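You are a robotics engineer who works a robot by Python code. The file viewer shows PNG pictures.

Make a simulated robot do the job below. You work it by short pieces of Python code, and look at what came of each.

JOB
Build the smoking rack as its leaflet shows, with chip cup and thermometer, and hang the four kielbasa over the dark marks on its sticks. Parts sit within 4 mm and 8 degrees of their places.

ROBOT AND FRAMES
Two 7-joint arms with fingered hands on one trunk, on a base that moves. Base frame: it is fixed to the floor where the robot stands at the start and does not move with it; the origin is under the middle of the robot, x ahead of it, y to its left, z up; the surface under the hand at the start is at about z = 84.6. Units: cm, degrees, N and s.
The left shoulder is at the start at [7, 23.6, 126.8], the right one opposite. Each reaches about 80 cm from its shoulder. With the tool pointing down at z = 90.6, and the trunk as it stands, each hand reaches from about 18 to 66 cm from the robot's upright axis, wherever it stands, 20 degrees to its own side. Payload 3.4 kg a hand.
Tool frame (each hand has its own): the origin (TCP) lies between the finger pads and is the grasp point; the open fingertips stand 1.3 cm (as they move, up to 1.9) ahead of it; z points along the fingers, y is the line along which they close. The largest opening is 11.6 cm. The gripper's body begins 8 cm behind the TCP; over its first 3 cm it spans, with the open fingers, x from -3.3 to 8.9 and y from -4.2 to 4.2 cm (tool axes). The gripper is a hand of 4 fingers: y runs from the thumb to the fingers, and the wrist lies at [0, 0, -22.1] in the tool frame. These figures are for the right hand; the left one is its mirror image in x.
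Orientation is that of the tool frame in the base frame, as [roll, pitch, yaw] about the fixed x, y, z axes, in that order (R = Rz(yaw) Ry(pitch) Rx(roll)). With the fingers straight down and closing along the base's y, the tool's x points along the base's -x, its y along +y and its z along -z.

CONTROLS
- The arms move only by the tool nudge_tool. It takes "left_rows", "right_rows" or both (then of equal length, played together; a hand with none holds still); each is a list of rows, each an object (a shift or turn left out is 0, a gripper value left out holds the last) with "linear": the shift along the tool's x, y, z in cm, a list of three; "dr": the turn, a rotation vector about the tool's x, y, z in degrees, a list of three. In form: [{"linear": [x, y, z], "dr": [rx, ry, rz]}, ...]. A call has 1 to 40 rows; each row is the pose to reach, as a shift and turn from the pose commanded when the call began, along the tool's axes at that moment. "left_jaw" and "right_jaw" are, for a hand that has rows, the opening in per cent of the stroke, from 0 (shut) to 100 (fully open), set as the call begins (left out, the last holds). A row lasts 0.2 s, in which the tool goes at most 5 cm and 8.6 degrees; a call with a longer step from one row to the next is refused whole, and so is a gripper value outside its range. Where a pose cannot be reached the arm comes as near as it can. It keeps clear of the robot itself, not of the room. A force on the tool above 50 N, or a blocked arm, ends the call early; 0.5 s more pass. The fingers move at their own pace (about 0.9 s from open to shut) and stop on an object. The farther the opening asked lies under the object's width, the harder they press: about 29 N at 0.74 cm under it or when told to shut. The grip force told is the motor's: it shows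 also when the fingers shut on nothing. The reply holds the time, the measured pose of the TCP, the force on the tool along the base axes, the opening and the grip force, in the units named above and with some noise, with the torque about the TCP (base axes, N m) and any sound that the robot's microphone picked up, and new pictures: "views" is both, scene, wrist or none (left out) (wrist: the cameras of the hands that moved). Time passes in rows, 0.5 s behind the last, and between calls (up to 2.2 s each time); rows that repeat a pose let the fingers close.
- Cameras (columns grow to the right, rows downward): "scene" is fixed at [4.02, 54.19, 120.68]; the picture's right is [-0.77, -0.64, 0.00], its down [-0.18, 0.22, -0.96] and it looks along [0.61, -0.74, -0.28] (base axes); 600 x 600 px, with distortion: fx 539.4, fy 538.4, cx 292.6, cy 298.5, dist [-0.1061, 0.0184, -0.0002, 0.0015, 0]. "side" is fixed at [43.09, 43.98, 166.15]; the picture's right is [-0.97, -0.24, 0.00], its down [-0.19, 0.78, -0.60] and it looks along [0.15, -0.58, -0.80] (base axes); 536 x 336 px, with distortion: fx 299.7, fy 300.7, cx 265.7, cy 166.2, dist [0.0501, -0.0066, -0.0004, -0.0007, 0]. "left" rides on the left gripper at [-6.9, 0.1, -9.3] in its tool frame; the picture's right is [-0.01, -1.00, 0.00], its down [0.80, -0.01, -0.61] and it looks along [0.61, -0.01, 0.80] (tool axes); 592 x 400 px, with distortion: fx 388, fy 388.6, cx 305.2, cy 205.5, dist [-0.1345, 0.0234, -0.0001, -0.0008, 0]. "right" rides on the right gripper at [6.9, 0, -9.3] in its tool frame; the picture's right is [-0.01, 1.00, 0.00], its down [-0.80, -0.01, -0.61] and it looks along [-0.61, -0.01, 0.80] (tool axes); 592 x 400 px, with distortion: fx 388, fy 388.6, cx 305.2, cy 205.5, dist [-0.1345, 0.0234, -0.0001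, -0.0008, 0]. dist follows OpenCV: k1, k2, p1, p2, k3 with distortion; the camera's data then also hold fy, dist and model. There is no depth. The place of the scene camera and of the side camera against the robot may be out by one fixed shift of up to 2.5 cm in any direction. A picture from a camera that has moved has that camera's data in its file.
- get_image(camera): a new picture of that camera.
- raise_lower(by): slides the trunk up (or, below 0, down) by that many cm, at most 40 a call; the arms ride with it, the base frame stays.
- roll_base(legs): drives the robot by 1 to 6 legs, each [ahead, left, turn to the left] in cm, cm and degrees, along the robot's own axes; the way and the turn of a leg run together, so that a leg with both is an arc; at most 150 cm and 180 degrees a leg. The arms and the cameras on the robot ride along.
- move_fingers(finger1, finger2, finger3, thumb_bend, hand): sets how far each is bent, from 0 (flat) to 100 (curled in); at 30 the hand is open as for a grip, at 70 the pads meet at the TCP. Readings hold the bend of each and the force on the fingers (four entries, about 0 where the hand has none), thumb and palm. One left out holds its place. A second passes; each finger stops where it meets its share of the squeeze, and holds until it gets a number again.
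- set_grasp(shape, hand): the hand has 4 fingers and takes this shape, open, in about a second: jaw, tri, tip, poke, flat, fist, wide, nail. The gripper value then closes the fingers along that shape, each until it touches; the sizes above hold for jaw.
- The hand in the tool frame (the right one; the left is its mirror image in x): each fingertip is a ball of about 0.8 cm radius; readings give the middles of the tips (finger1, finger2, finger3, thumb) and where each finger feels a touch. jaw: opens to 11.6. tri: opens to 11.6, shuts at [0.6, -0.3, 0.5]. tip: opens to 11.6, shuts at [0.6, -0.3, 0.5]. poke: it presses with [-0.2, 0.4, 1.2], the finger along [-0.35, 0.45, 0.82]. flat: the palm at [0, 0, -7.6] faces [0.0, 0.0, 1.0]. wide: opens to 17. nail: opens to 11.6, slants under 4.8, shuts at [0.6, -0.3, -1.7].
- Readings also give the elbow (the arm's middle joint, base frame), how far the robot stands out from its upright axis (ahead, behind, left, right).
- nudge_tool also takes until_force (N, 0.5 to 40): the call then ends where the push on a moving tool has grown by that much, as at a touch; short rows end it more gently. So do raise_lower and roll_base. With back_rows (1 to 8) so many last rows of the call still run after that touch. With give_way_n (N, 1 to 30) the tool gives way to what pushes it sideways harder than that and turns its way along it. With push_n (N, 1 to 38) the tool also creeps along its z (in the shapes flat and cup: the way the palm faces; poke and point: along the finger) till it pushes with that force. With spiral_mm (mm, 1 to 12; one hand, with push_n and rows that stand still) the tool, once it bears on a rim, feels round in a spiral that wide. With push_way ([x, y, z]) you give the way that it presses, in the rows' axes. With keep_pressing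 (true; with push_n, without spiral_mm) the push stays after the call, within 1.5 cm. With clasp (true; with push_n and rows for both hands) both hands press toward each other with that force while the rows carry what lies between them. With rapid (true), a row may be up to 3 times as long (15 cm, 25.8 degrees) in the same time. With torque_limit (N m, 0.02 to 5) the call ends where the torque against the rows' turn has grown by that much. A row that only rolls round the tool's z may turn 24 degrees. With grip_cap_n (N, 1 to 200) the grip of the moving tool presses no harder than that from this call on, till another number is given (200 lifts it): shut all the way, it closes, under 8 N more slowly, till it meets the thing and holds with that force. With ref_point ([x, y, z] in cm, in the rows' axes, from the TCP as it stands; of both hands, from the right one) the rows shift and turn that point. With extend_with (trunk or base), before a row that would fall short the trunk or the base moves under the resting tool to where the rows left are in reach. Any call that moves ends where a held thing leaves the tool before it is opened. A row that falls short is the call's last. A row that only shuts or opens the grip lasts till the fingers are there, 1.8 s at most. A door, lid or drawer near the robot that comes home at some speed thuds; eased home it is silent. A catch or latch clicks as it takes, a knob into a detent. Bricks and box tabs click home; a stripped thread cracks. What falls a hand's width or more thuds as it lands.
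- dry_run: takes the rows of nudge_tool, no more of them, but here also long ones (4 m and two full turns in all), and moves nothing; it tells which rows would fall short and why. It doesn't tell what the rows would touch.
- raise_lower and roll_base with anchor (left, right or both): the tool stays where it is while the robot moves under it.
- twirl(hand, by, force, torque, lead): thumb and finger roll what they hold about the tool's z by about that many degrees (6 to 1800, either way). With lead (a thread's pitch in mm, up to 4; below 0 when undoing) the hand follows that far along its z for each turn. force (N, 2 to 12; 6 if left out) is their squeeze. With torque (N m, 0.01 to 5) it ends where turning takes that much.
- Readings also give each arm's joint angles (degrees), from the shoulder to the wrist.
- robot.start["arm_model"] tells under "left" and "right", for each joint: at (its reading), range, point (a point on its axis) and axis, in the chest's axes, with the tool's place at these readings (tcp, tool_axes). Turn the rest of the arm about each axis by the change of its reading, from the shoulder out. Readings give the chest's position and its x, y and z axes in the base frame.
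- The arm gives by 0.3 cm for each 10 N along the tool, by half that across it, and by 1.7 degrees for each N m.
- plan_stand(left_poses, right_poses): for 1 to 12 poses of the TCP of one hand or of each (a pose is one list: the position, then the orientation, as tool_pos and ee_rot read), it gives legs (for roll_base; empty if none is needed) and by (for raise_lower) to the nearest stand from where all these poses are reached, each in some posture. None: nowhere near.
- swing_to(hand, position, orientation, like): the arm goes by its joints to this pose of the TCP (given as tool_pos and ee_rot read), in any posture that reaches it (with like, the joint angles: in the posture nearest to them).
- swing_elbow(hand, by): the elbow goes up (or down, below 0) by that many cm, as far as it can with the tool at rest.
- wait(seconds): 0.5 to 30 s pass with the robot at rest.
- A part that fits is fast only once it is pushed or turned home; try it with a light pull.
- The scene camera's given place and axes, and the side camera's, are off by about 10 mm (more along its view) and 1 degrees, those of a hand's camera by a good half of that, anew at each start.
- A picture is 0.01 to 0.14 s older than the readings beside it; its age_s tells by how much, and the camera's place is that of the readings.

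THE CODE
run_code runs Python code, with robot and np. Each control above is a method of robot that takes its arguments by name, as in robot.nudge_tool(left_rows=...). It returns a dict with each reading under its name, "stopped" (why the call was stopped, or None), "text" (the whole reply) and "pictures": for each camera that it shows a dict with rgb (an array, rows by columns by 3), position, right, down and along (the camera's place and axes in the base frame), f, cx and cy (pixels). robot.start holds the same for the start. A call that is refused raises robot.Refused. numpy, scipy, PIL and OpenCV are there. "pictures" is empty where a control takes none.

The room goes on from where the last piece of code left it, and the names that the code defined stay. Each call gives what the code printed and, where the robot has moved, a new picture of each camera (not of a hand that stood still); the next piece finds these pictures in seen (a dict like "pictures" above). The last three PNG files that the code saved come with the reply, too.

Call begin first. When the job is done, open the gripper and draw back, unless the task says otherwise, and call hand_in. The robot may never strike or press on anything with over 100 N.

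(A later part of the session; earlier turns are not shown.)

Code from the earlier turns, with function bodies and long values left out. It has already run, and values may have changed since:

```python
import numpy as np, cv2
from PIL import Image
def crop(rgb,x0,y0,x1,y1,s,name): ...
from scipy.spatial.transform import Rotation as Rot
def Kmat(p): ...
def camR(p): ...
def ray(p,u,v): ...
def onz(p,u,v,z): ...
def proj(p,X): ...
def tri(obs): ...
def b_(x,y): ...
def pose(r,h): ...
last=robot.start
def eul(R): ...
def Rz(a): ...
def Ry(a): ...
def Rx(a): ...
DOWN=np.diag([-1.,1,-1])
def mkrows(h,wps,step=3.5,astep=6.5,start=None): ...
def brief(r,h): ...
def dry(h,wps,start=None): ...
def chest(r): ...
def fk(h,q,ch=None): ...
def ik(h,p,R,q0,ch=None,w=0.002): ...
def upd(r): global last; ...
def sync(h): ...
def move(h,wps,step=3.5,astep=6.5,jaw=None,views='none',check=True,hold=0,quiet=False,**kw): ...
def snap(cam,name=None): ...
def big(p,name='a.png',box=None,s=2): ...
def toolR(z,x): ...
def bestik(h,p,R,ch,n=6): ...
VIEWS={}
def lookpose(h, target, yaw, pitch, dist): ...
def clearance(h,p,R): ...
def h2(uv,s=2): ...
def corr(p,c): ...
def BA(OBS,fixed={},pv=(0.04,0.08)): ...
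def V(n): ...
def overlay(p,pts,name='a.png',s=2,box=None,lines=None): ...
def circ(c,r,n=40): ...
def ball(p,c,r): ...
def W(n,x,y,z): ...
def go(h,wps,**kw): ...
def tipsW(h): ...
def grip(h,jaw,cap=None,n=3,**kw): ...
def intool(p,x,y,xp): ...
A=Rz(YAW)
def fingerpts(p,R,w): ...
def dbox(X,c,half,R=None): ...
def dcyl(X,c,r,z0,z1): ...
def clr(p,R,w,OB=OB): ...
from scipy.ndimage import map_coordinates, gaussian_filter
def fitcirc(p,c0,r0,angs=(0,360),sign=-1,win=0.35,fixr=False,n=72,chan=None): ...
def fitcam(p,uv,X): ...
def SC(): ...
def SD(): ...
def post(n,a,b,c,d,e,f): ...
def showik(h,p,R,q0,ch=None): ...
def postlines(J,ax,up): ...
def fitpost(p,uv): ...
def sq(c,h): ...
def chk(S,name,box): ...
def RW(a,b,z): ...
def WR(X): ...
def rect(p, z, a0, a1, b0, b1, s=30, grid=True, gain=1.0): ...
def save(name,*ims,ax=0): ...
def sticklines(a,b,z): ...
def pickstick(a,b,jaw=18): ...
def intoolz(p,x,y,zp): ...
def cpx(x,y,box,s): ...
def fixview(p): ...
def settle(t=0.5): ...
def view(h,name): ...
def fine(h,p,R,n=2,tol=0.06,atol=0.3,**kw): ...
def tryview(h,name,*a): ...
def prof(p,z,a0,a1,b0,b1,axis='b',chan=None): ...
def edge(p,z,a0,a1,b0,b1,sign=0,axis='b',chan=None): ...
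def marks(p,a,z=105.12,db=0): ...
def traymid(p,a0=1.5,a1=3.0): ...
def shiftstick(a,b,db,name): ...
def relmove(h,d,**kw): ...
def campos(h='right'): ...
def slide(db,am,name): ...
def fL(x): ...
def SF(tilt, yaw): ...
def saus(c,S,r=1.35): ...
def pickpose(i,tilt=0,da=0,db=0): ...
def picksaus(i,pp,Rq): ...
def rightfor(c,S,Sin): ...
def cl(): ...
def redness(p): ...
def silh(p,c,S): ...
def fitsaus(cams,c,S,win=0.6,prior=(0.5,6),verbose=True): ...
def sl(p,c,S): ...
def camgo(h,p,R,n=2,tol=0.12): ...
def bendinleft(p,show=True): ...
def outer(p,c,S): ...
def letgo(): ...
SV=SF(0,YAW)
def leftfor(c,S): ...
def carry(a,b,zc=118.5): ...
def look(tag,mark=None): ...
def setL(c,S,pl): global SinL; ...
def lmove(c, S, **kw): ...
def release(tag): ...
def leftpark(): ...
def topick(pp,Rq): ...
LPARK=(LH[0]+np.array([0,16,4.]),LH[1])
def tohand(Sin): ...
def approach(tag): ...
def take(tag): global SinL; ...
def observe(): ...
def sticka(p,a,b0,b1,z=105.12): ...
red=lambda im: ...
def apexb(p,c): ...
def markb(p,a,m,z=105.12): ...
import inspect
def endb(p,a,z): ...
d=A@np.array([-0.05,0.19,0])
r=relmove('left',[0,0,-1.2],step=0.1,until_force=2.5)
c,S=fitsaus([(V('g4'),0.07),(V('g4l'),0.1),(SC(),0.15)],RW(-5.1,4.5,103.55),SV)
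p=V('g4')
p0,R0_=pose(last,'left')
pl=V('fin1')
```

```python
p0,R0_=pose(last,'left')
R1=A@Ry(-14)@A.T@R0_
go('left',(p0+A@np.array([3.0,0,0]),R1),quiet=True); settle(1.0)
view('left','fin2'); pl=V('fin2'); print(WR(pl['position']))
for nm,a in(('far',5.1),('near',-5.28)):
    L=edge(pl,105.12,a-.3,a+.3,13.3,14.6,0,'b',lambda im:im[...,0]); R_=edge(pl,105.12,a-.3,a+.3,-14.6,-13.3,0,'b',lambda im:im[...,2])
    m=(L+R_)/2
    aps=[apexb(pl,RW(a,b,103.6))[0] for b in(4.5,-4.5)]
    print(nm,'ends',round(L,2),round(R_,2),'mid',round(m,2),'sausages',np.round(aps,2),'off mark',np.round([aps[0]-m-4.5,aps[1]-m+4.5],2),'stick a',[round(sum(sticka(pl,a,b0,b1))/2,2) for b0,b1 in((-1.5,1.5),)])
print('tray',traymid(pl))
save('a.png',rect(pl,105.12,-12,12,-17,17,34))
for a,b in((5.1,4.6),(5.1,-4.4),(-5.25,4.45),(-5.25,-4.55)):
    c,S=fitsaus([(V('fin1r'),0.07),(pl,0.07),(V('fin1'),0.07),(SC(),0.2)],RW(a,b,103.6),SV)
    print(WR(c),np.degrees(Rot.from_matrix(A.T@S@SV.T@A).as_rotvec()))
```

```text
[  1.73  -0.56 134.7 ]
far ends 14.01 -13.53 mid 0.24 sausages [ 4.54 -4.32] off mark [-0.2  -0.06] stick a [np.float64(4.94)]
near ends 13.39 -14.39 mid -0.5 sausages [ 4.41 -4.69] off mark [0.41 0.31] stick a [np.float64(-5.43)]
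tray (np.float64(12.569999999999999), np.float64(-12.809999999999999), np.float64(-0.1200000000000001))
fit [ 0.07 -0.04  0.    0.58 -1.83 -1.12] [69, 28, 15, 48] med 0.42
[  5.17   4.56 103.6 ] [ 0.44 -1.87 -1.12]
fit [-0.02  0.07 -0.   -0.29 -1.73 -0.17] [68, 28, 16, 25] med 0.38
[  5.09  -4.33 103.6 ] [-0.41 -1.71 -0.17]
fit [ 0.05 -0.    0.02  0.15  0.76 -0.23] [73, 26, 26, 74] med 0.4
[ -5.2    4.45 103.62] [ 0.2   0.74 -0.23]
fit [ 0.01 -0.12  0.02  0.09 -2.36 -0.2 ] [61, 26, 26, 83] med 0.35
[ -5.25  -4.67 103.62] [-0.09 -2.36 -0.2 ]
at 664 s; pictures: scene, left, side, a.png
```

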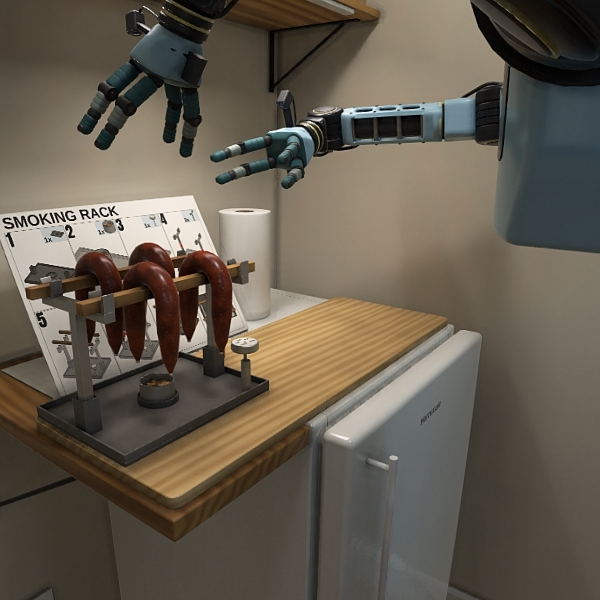

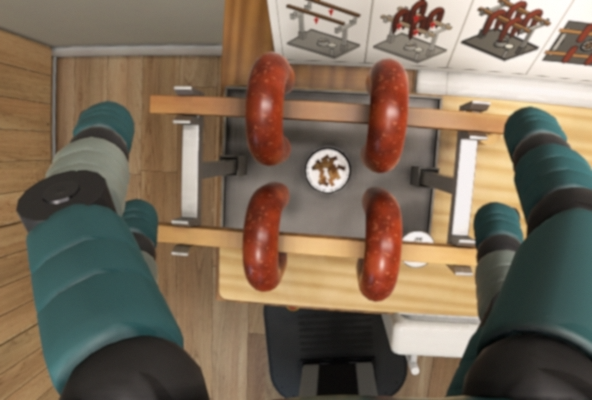

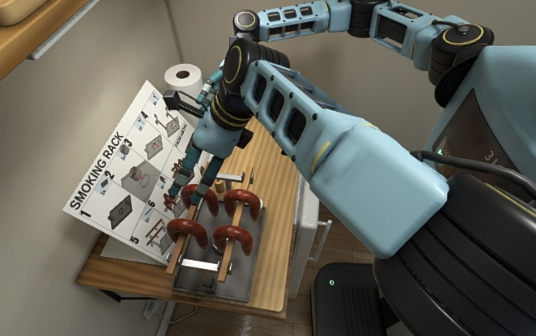

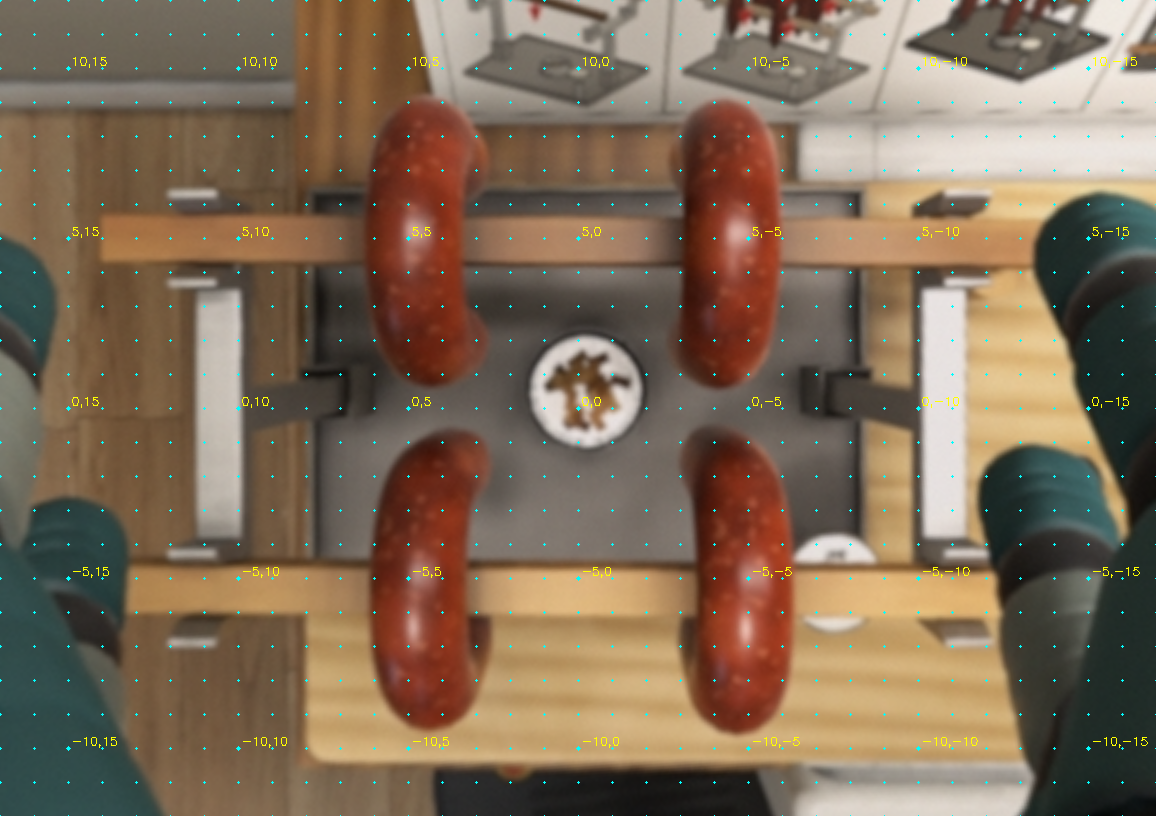

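```python
pl=V('fin1')
ends={'far':(edge(pl,105.12,4.6,5.2,13.6,14.6,0,'b',lambda im:im[...,0]),edge(pl,105.12,4.6,5.2,-14.4,-13.3,0,'b',lambda im:im[...,1])),
      'near':(edge(pl,105.12,-5.7,-5.0,13.4,14.4,0,'b',lambda im:im[...,0]),edge(pl,105.12,-5.7,-5.0,-14.45,-13.6,0,'b',lambda im:im[...,2]))}
for nm,a in(('far',4.85),('near',-5.3)):
    L,R_=ends[nm]; m=(L+R_)/2; aps=[apexb(pl,RW(a,b,103.6))[0] for b in(4.5,-4.5)]
    print(nm,round(L,2),round(R_,2),'mid',round(m,2),np.round(aps,2),'off',np.round([aps[0]-m-4.5,aps[1]-m+4.5],2))
print('tray',traymid(pl))
p0,R0_=pose(last,'left')
go('left',[leftfor(RW(-6,2,120),SV),LPARK],quiet=True)
go('right',([60,-12,120],A@Ry(-25)@DOWN),quiet=True) if False else None
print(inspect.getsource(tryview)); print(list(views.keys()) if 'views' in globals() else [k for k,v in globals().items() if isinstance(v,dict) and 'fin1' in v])
```

```text
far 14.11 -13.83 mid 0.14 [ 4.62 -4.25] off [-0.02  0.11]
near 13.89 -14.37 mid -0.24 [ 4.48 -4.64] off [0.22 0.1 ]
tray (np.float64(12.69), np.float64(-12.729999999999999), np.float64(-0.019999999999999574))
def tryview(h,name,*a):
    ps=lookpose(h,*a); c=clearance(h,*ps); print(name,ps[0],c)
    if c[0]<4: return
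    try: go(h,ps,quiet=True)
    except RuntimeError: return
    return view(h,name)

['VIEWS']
at 666 s; pictures: scene, left, side
```

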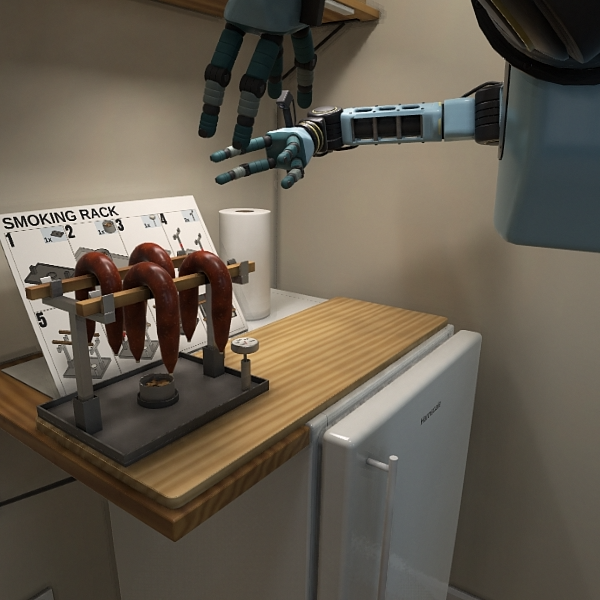

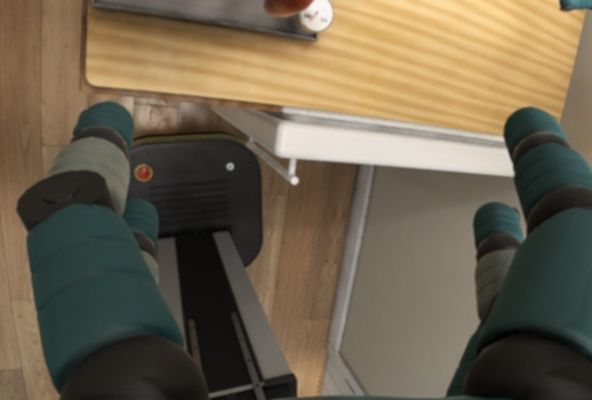

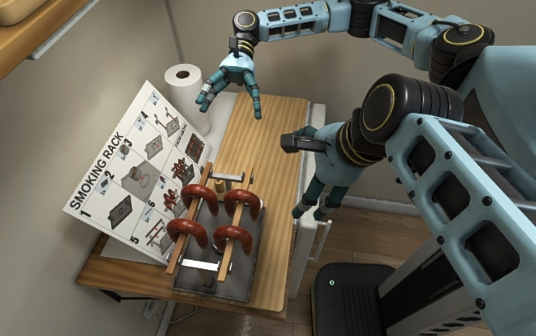

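```python
print(list(VIEWS.keys())[:40])
go('right',[([56,-13,118],Rz(8)@Rx(60)@Rz(-90)@DOWN)],jaw=100,quiet=True)
ps=(np.array([62.,-8,116]),A@Ry(-62)@DOWN); print(clearance('right',*ps))
try:
    go('right',[([57,-12,119],Rz(-45)@Ry(-25)@DOWN),ps],quiet=True)
except RuntimeError as e: print(e)
view('right','leaf9'); big(V('leaf9'),'a.png')
```

```text
['c1', 'c2', 'c3', 'c4', 'c5', 'c6', 'cup1', 'cup2', 't1', 't2', 'cup3', 'cup4', 'cup5', 'cup6', 'cup7', 'cup8', 'cup9', 'th1', 'th2', 'th3', 'th4', 'th5', 'p1', 'p2', 'pg1', 'pg2', 'pg3', 'pg4', 'pi1', 'pi2', 'po1', 'pg5', 'pg6', 'pi3', 'f1', 'f2', 's1', 's2', 's3', 's4']
(np.float64(21.7), 'towel')
at 674 s; pictures: scene, right, side, a.png
```

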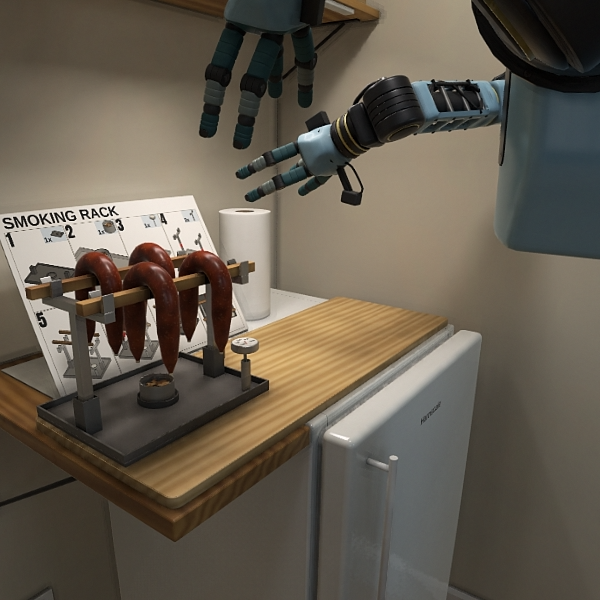

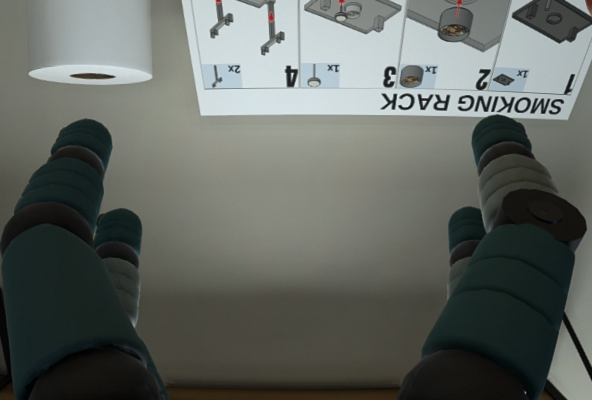

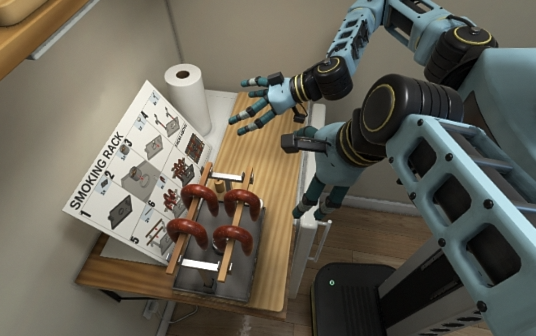

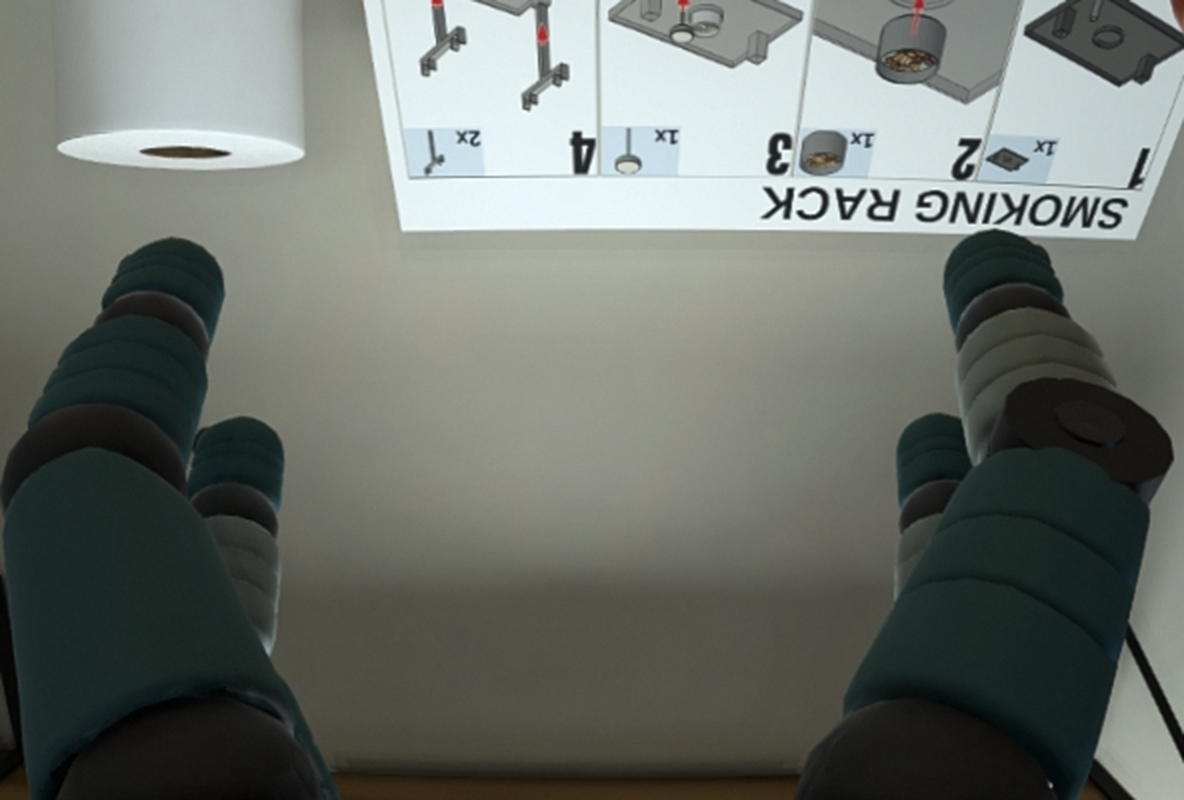

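```python
ps=(np.array([66.,-13,108]),A@Ry(-8)@DOWN); print(clearance('right',*ps))
go('right',[([63,-12,114],A@Ry(-30)@DOWN),ps],quiet=True)
view('right','leaf10'); p=V('leaf10')
Image.fromarray(cv2.resize(p['rgb'][::-1,::-1].copy(),None,fx=2,fy=2,interpolation=cv2.INTER_CUBIC)).save('a.png')
```

```text
(np.float64(15.2), 'towel')
at 677 s; pictures: scene, right, side, a.png
```

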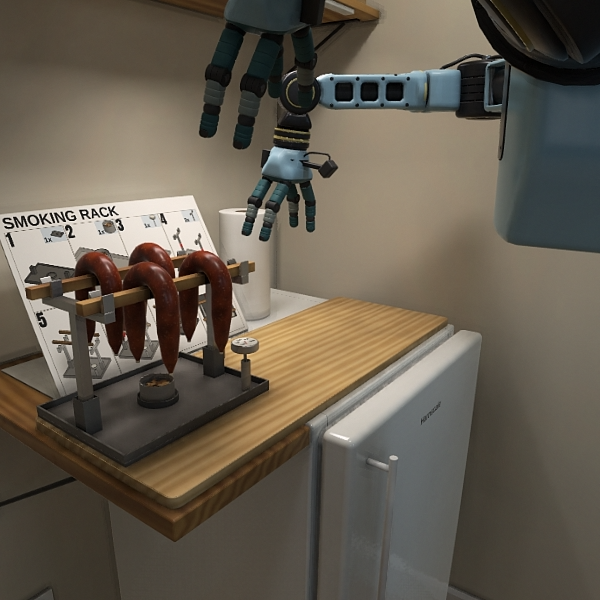

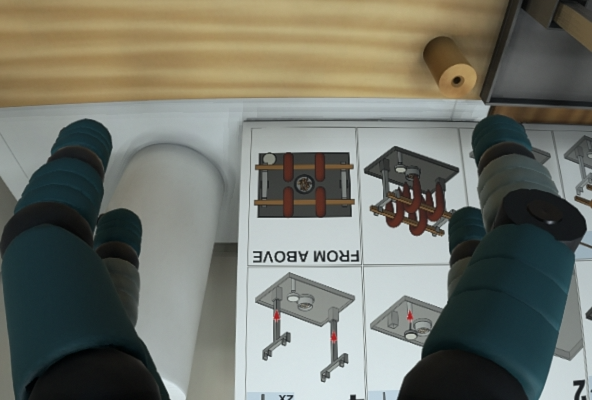

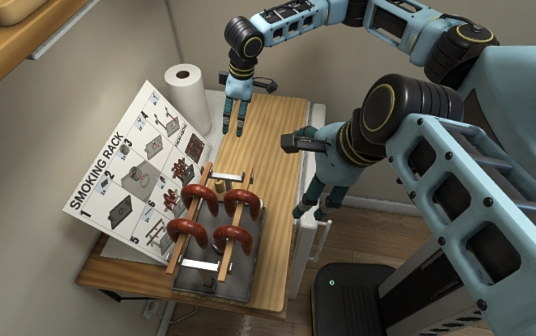

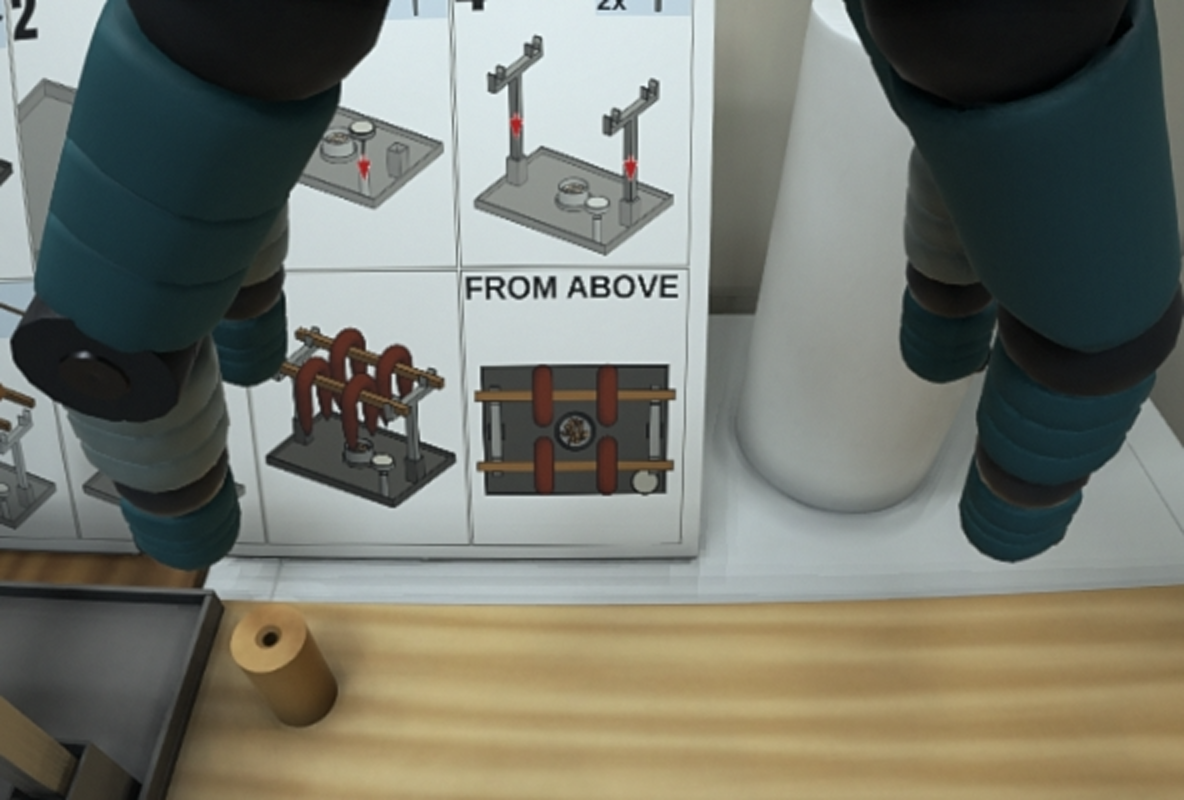

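```python
before=SC()['rgb'].astype(float)
go('right',[([60,-16,114],A@Ry(-10)@DOWN),([46,-20,116],Rz(0)@Ry(-10)@DOWN)],jaw=100,quiet=True)
p0,R0_=pose(last,'left'); go('left',(p0+[-4,4,0],R0_),jaw=100,quiet=True)
r=robot.wait(seconds=8); upd(r); brief(last,'left'); brief(last,'right')
sc=SC(); overlay(sc,[],'a.png',s=4,box=(15,225,285,475))
d=np.abs(gaussian_filter(sc['rgb'].astype(float).mean(2),1)-gaussian_filter(before.mean(2),1))[245:465,25:230]; print('max change in rack area',d.max().round(1))
```

```text
left pos [39.93, 18.6, 125.1] rot [-159.1, 16.7, -161.7] F [0.7, 0.4, -0.5] M [0.02, 0.01, 0.0] w 11.6 g 0.0 | q [142.1, 48.1, -103.8, 136.2, -64.7, 63.8, 0.0] elb [19.25, 51.78, 145.8] | stop: None
right pos [45.79, -19.79, 116.05] rot [179.9, 9.9, -179.9] F [0.2, -0.8, -0.2] M [0.04, 0.01, -0.01] w 11.57 g 0.1 | q [101.2, 101.8, -81.1, 143.3, 96.5, -97.6, -36.8] elb [22.52, -42.02, 130.04] | stop: None
max change in rack area 48.0
at 689 s; pictures: scene, right, left, side, a.png
```

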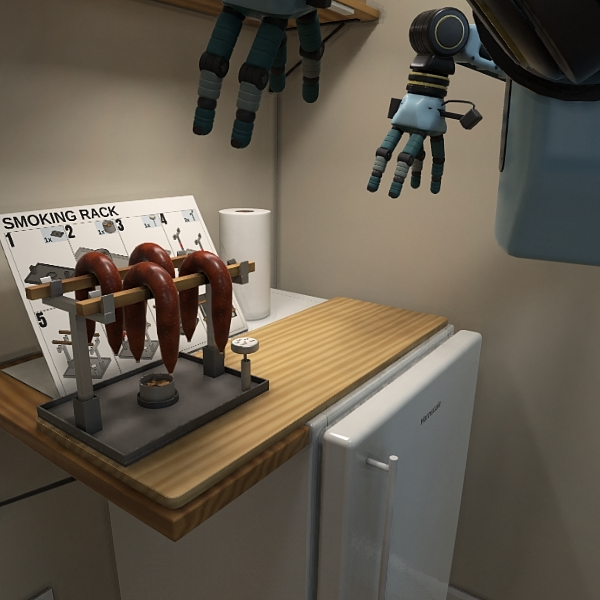

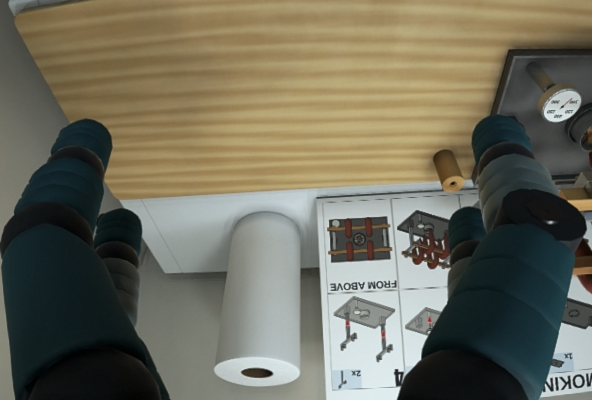

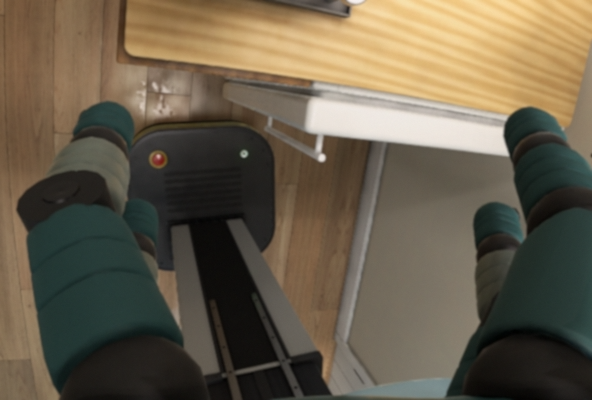

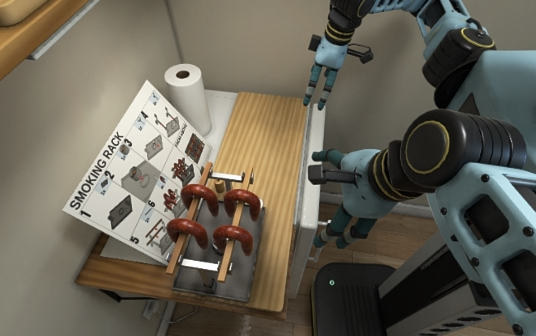

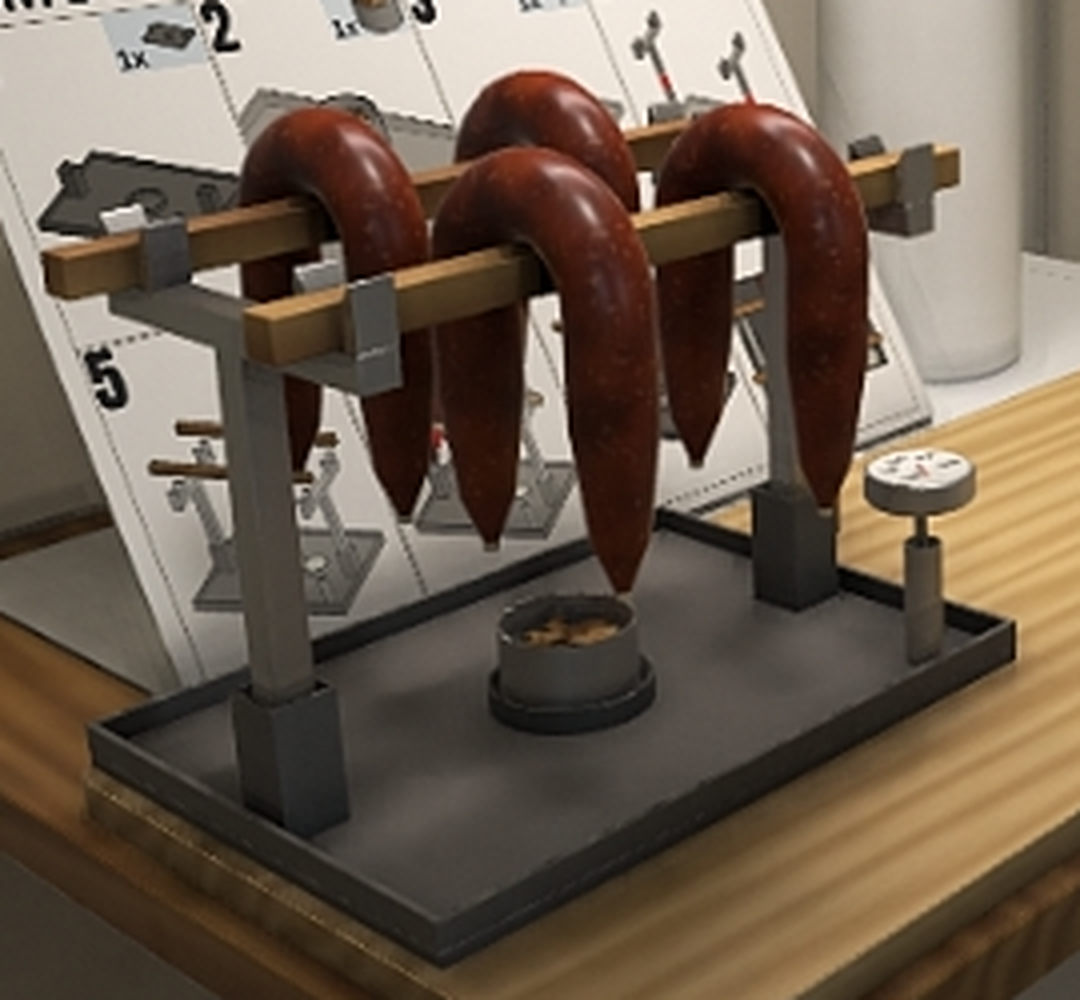

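```python
now=sc['rgb']; st=robot.start['pictures']
dd=np.abs(gaussian_filter(now.astype(float).mean(2),1)-gaussian_filter(before.mean(2),1))
box=(slice(235,470),slice(15,285))
ims=[before.astype(np.uint8)[box],now[box],np.repeat(np.clip(dd*5,0,255).astype(np.uint8)[box][...,None],3,2)]
Image.fromarray(cv2.resize(np.concatenate(ims,1),None,fx=1.6,fy=1.6,interpolation=cv2.INTER_CUBIC)).save('a.png')
Image.fromarray(np.concatenate([st['scene']['rgb'],now],1)).save('b.png')
Image.fromarray(np.concatenate([st['side']['rgb'],seen['side']['rgb']],1)).save('c.png')
```

```text
at 689 s; pictures: a.png, b.png, c.png
```

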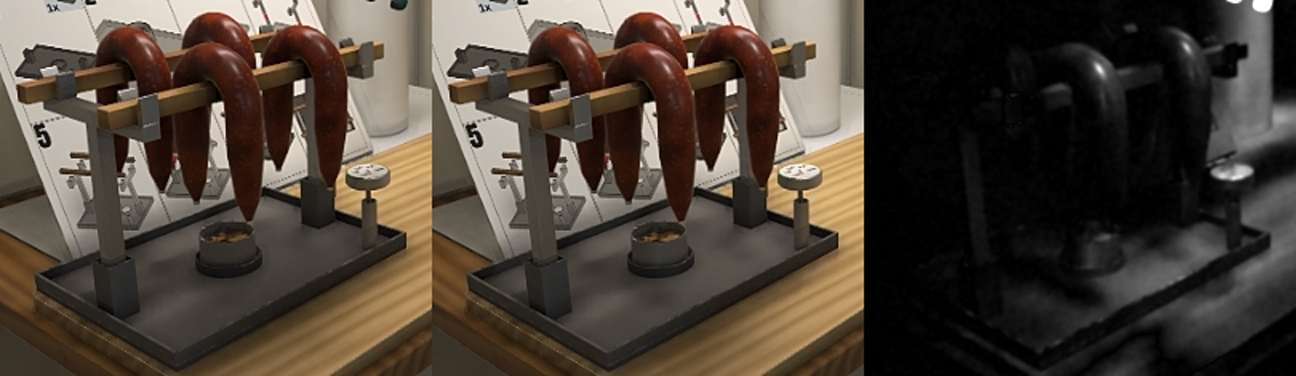

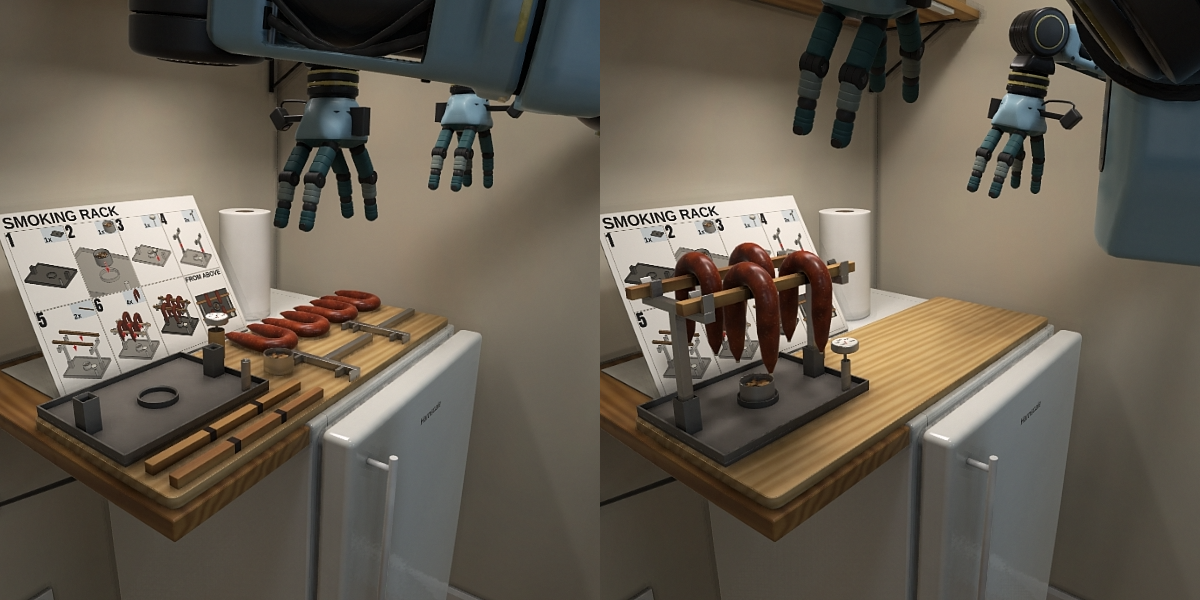

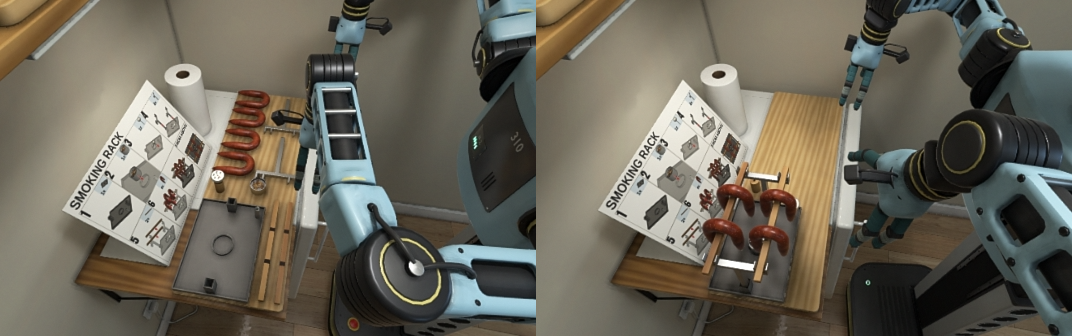

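Request:
hand_in()

```text
Handed in.
```

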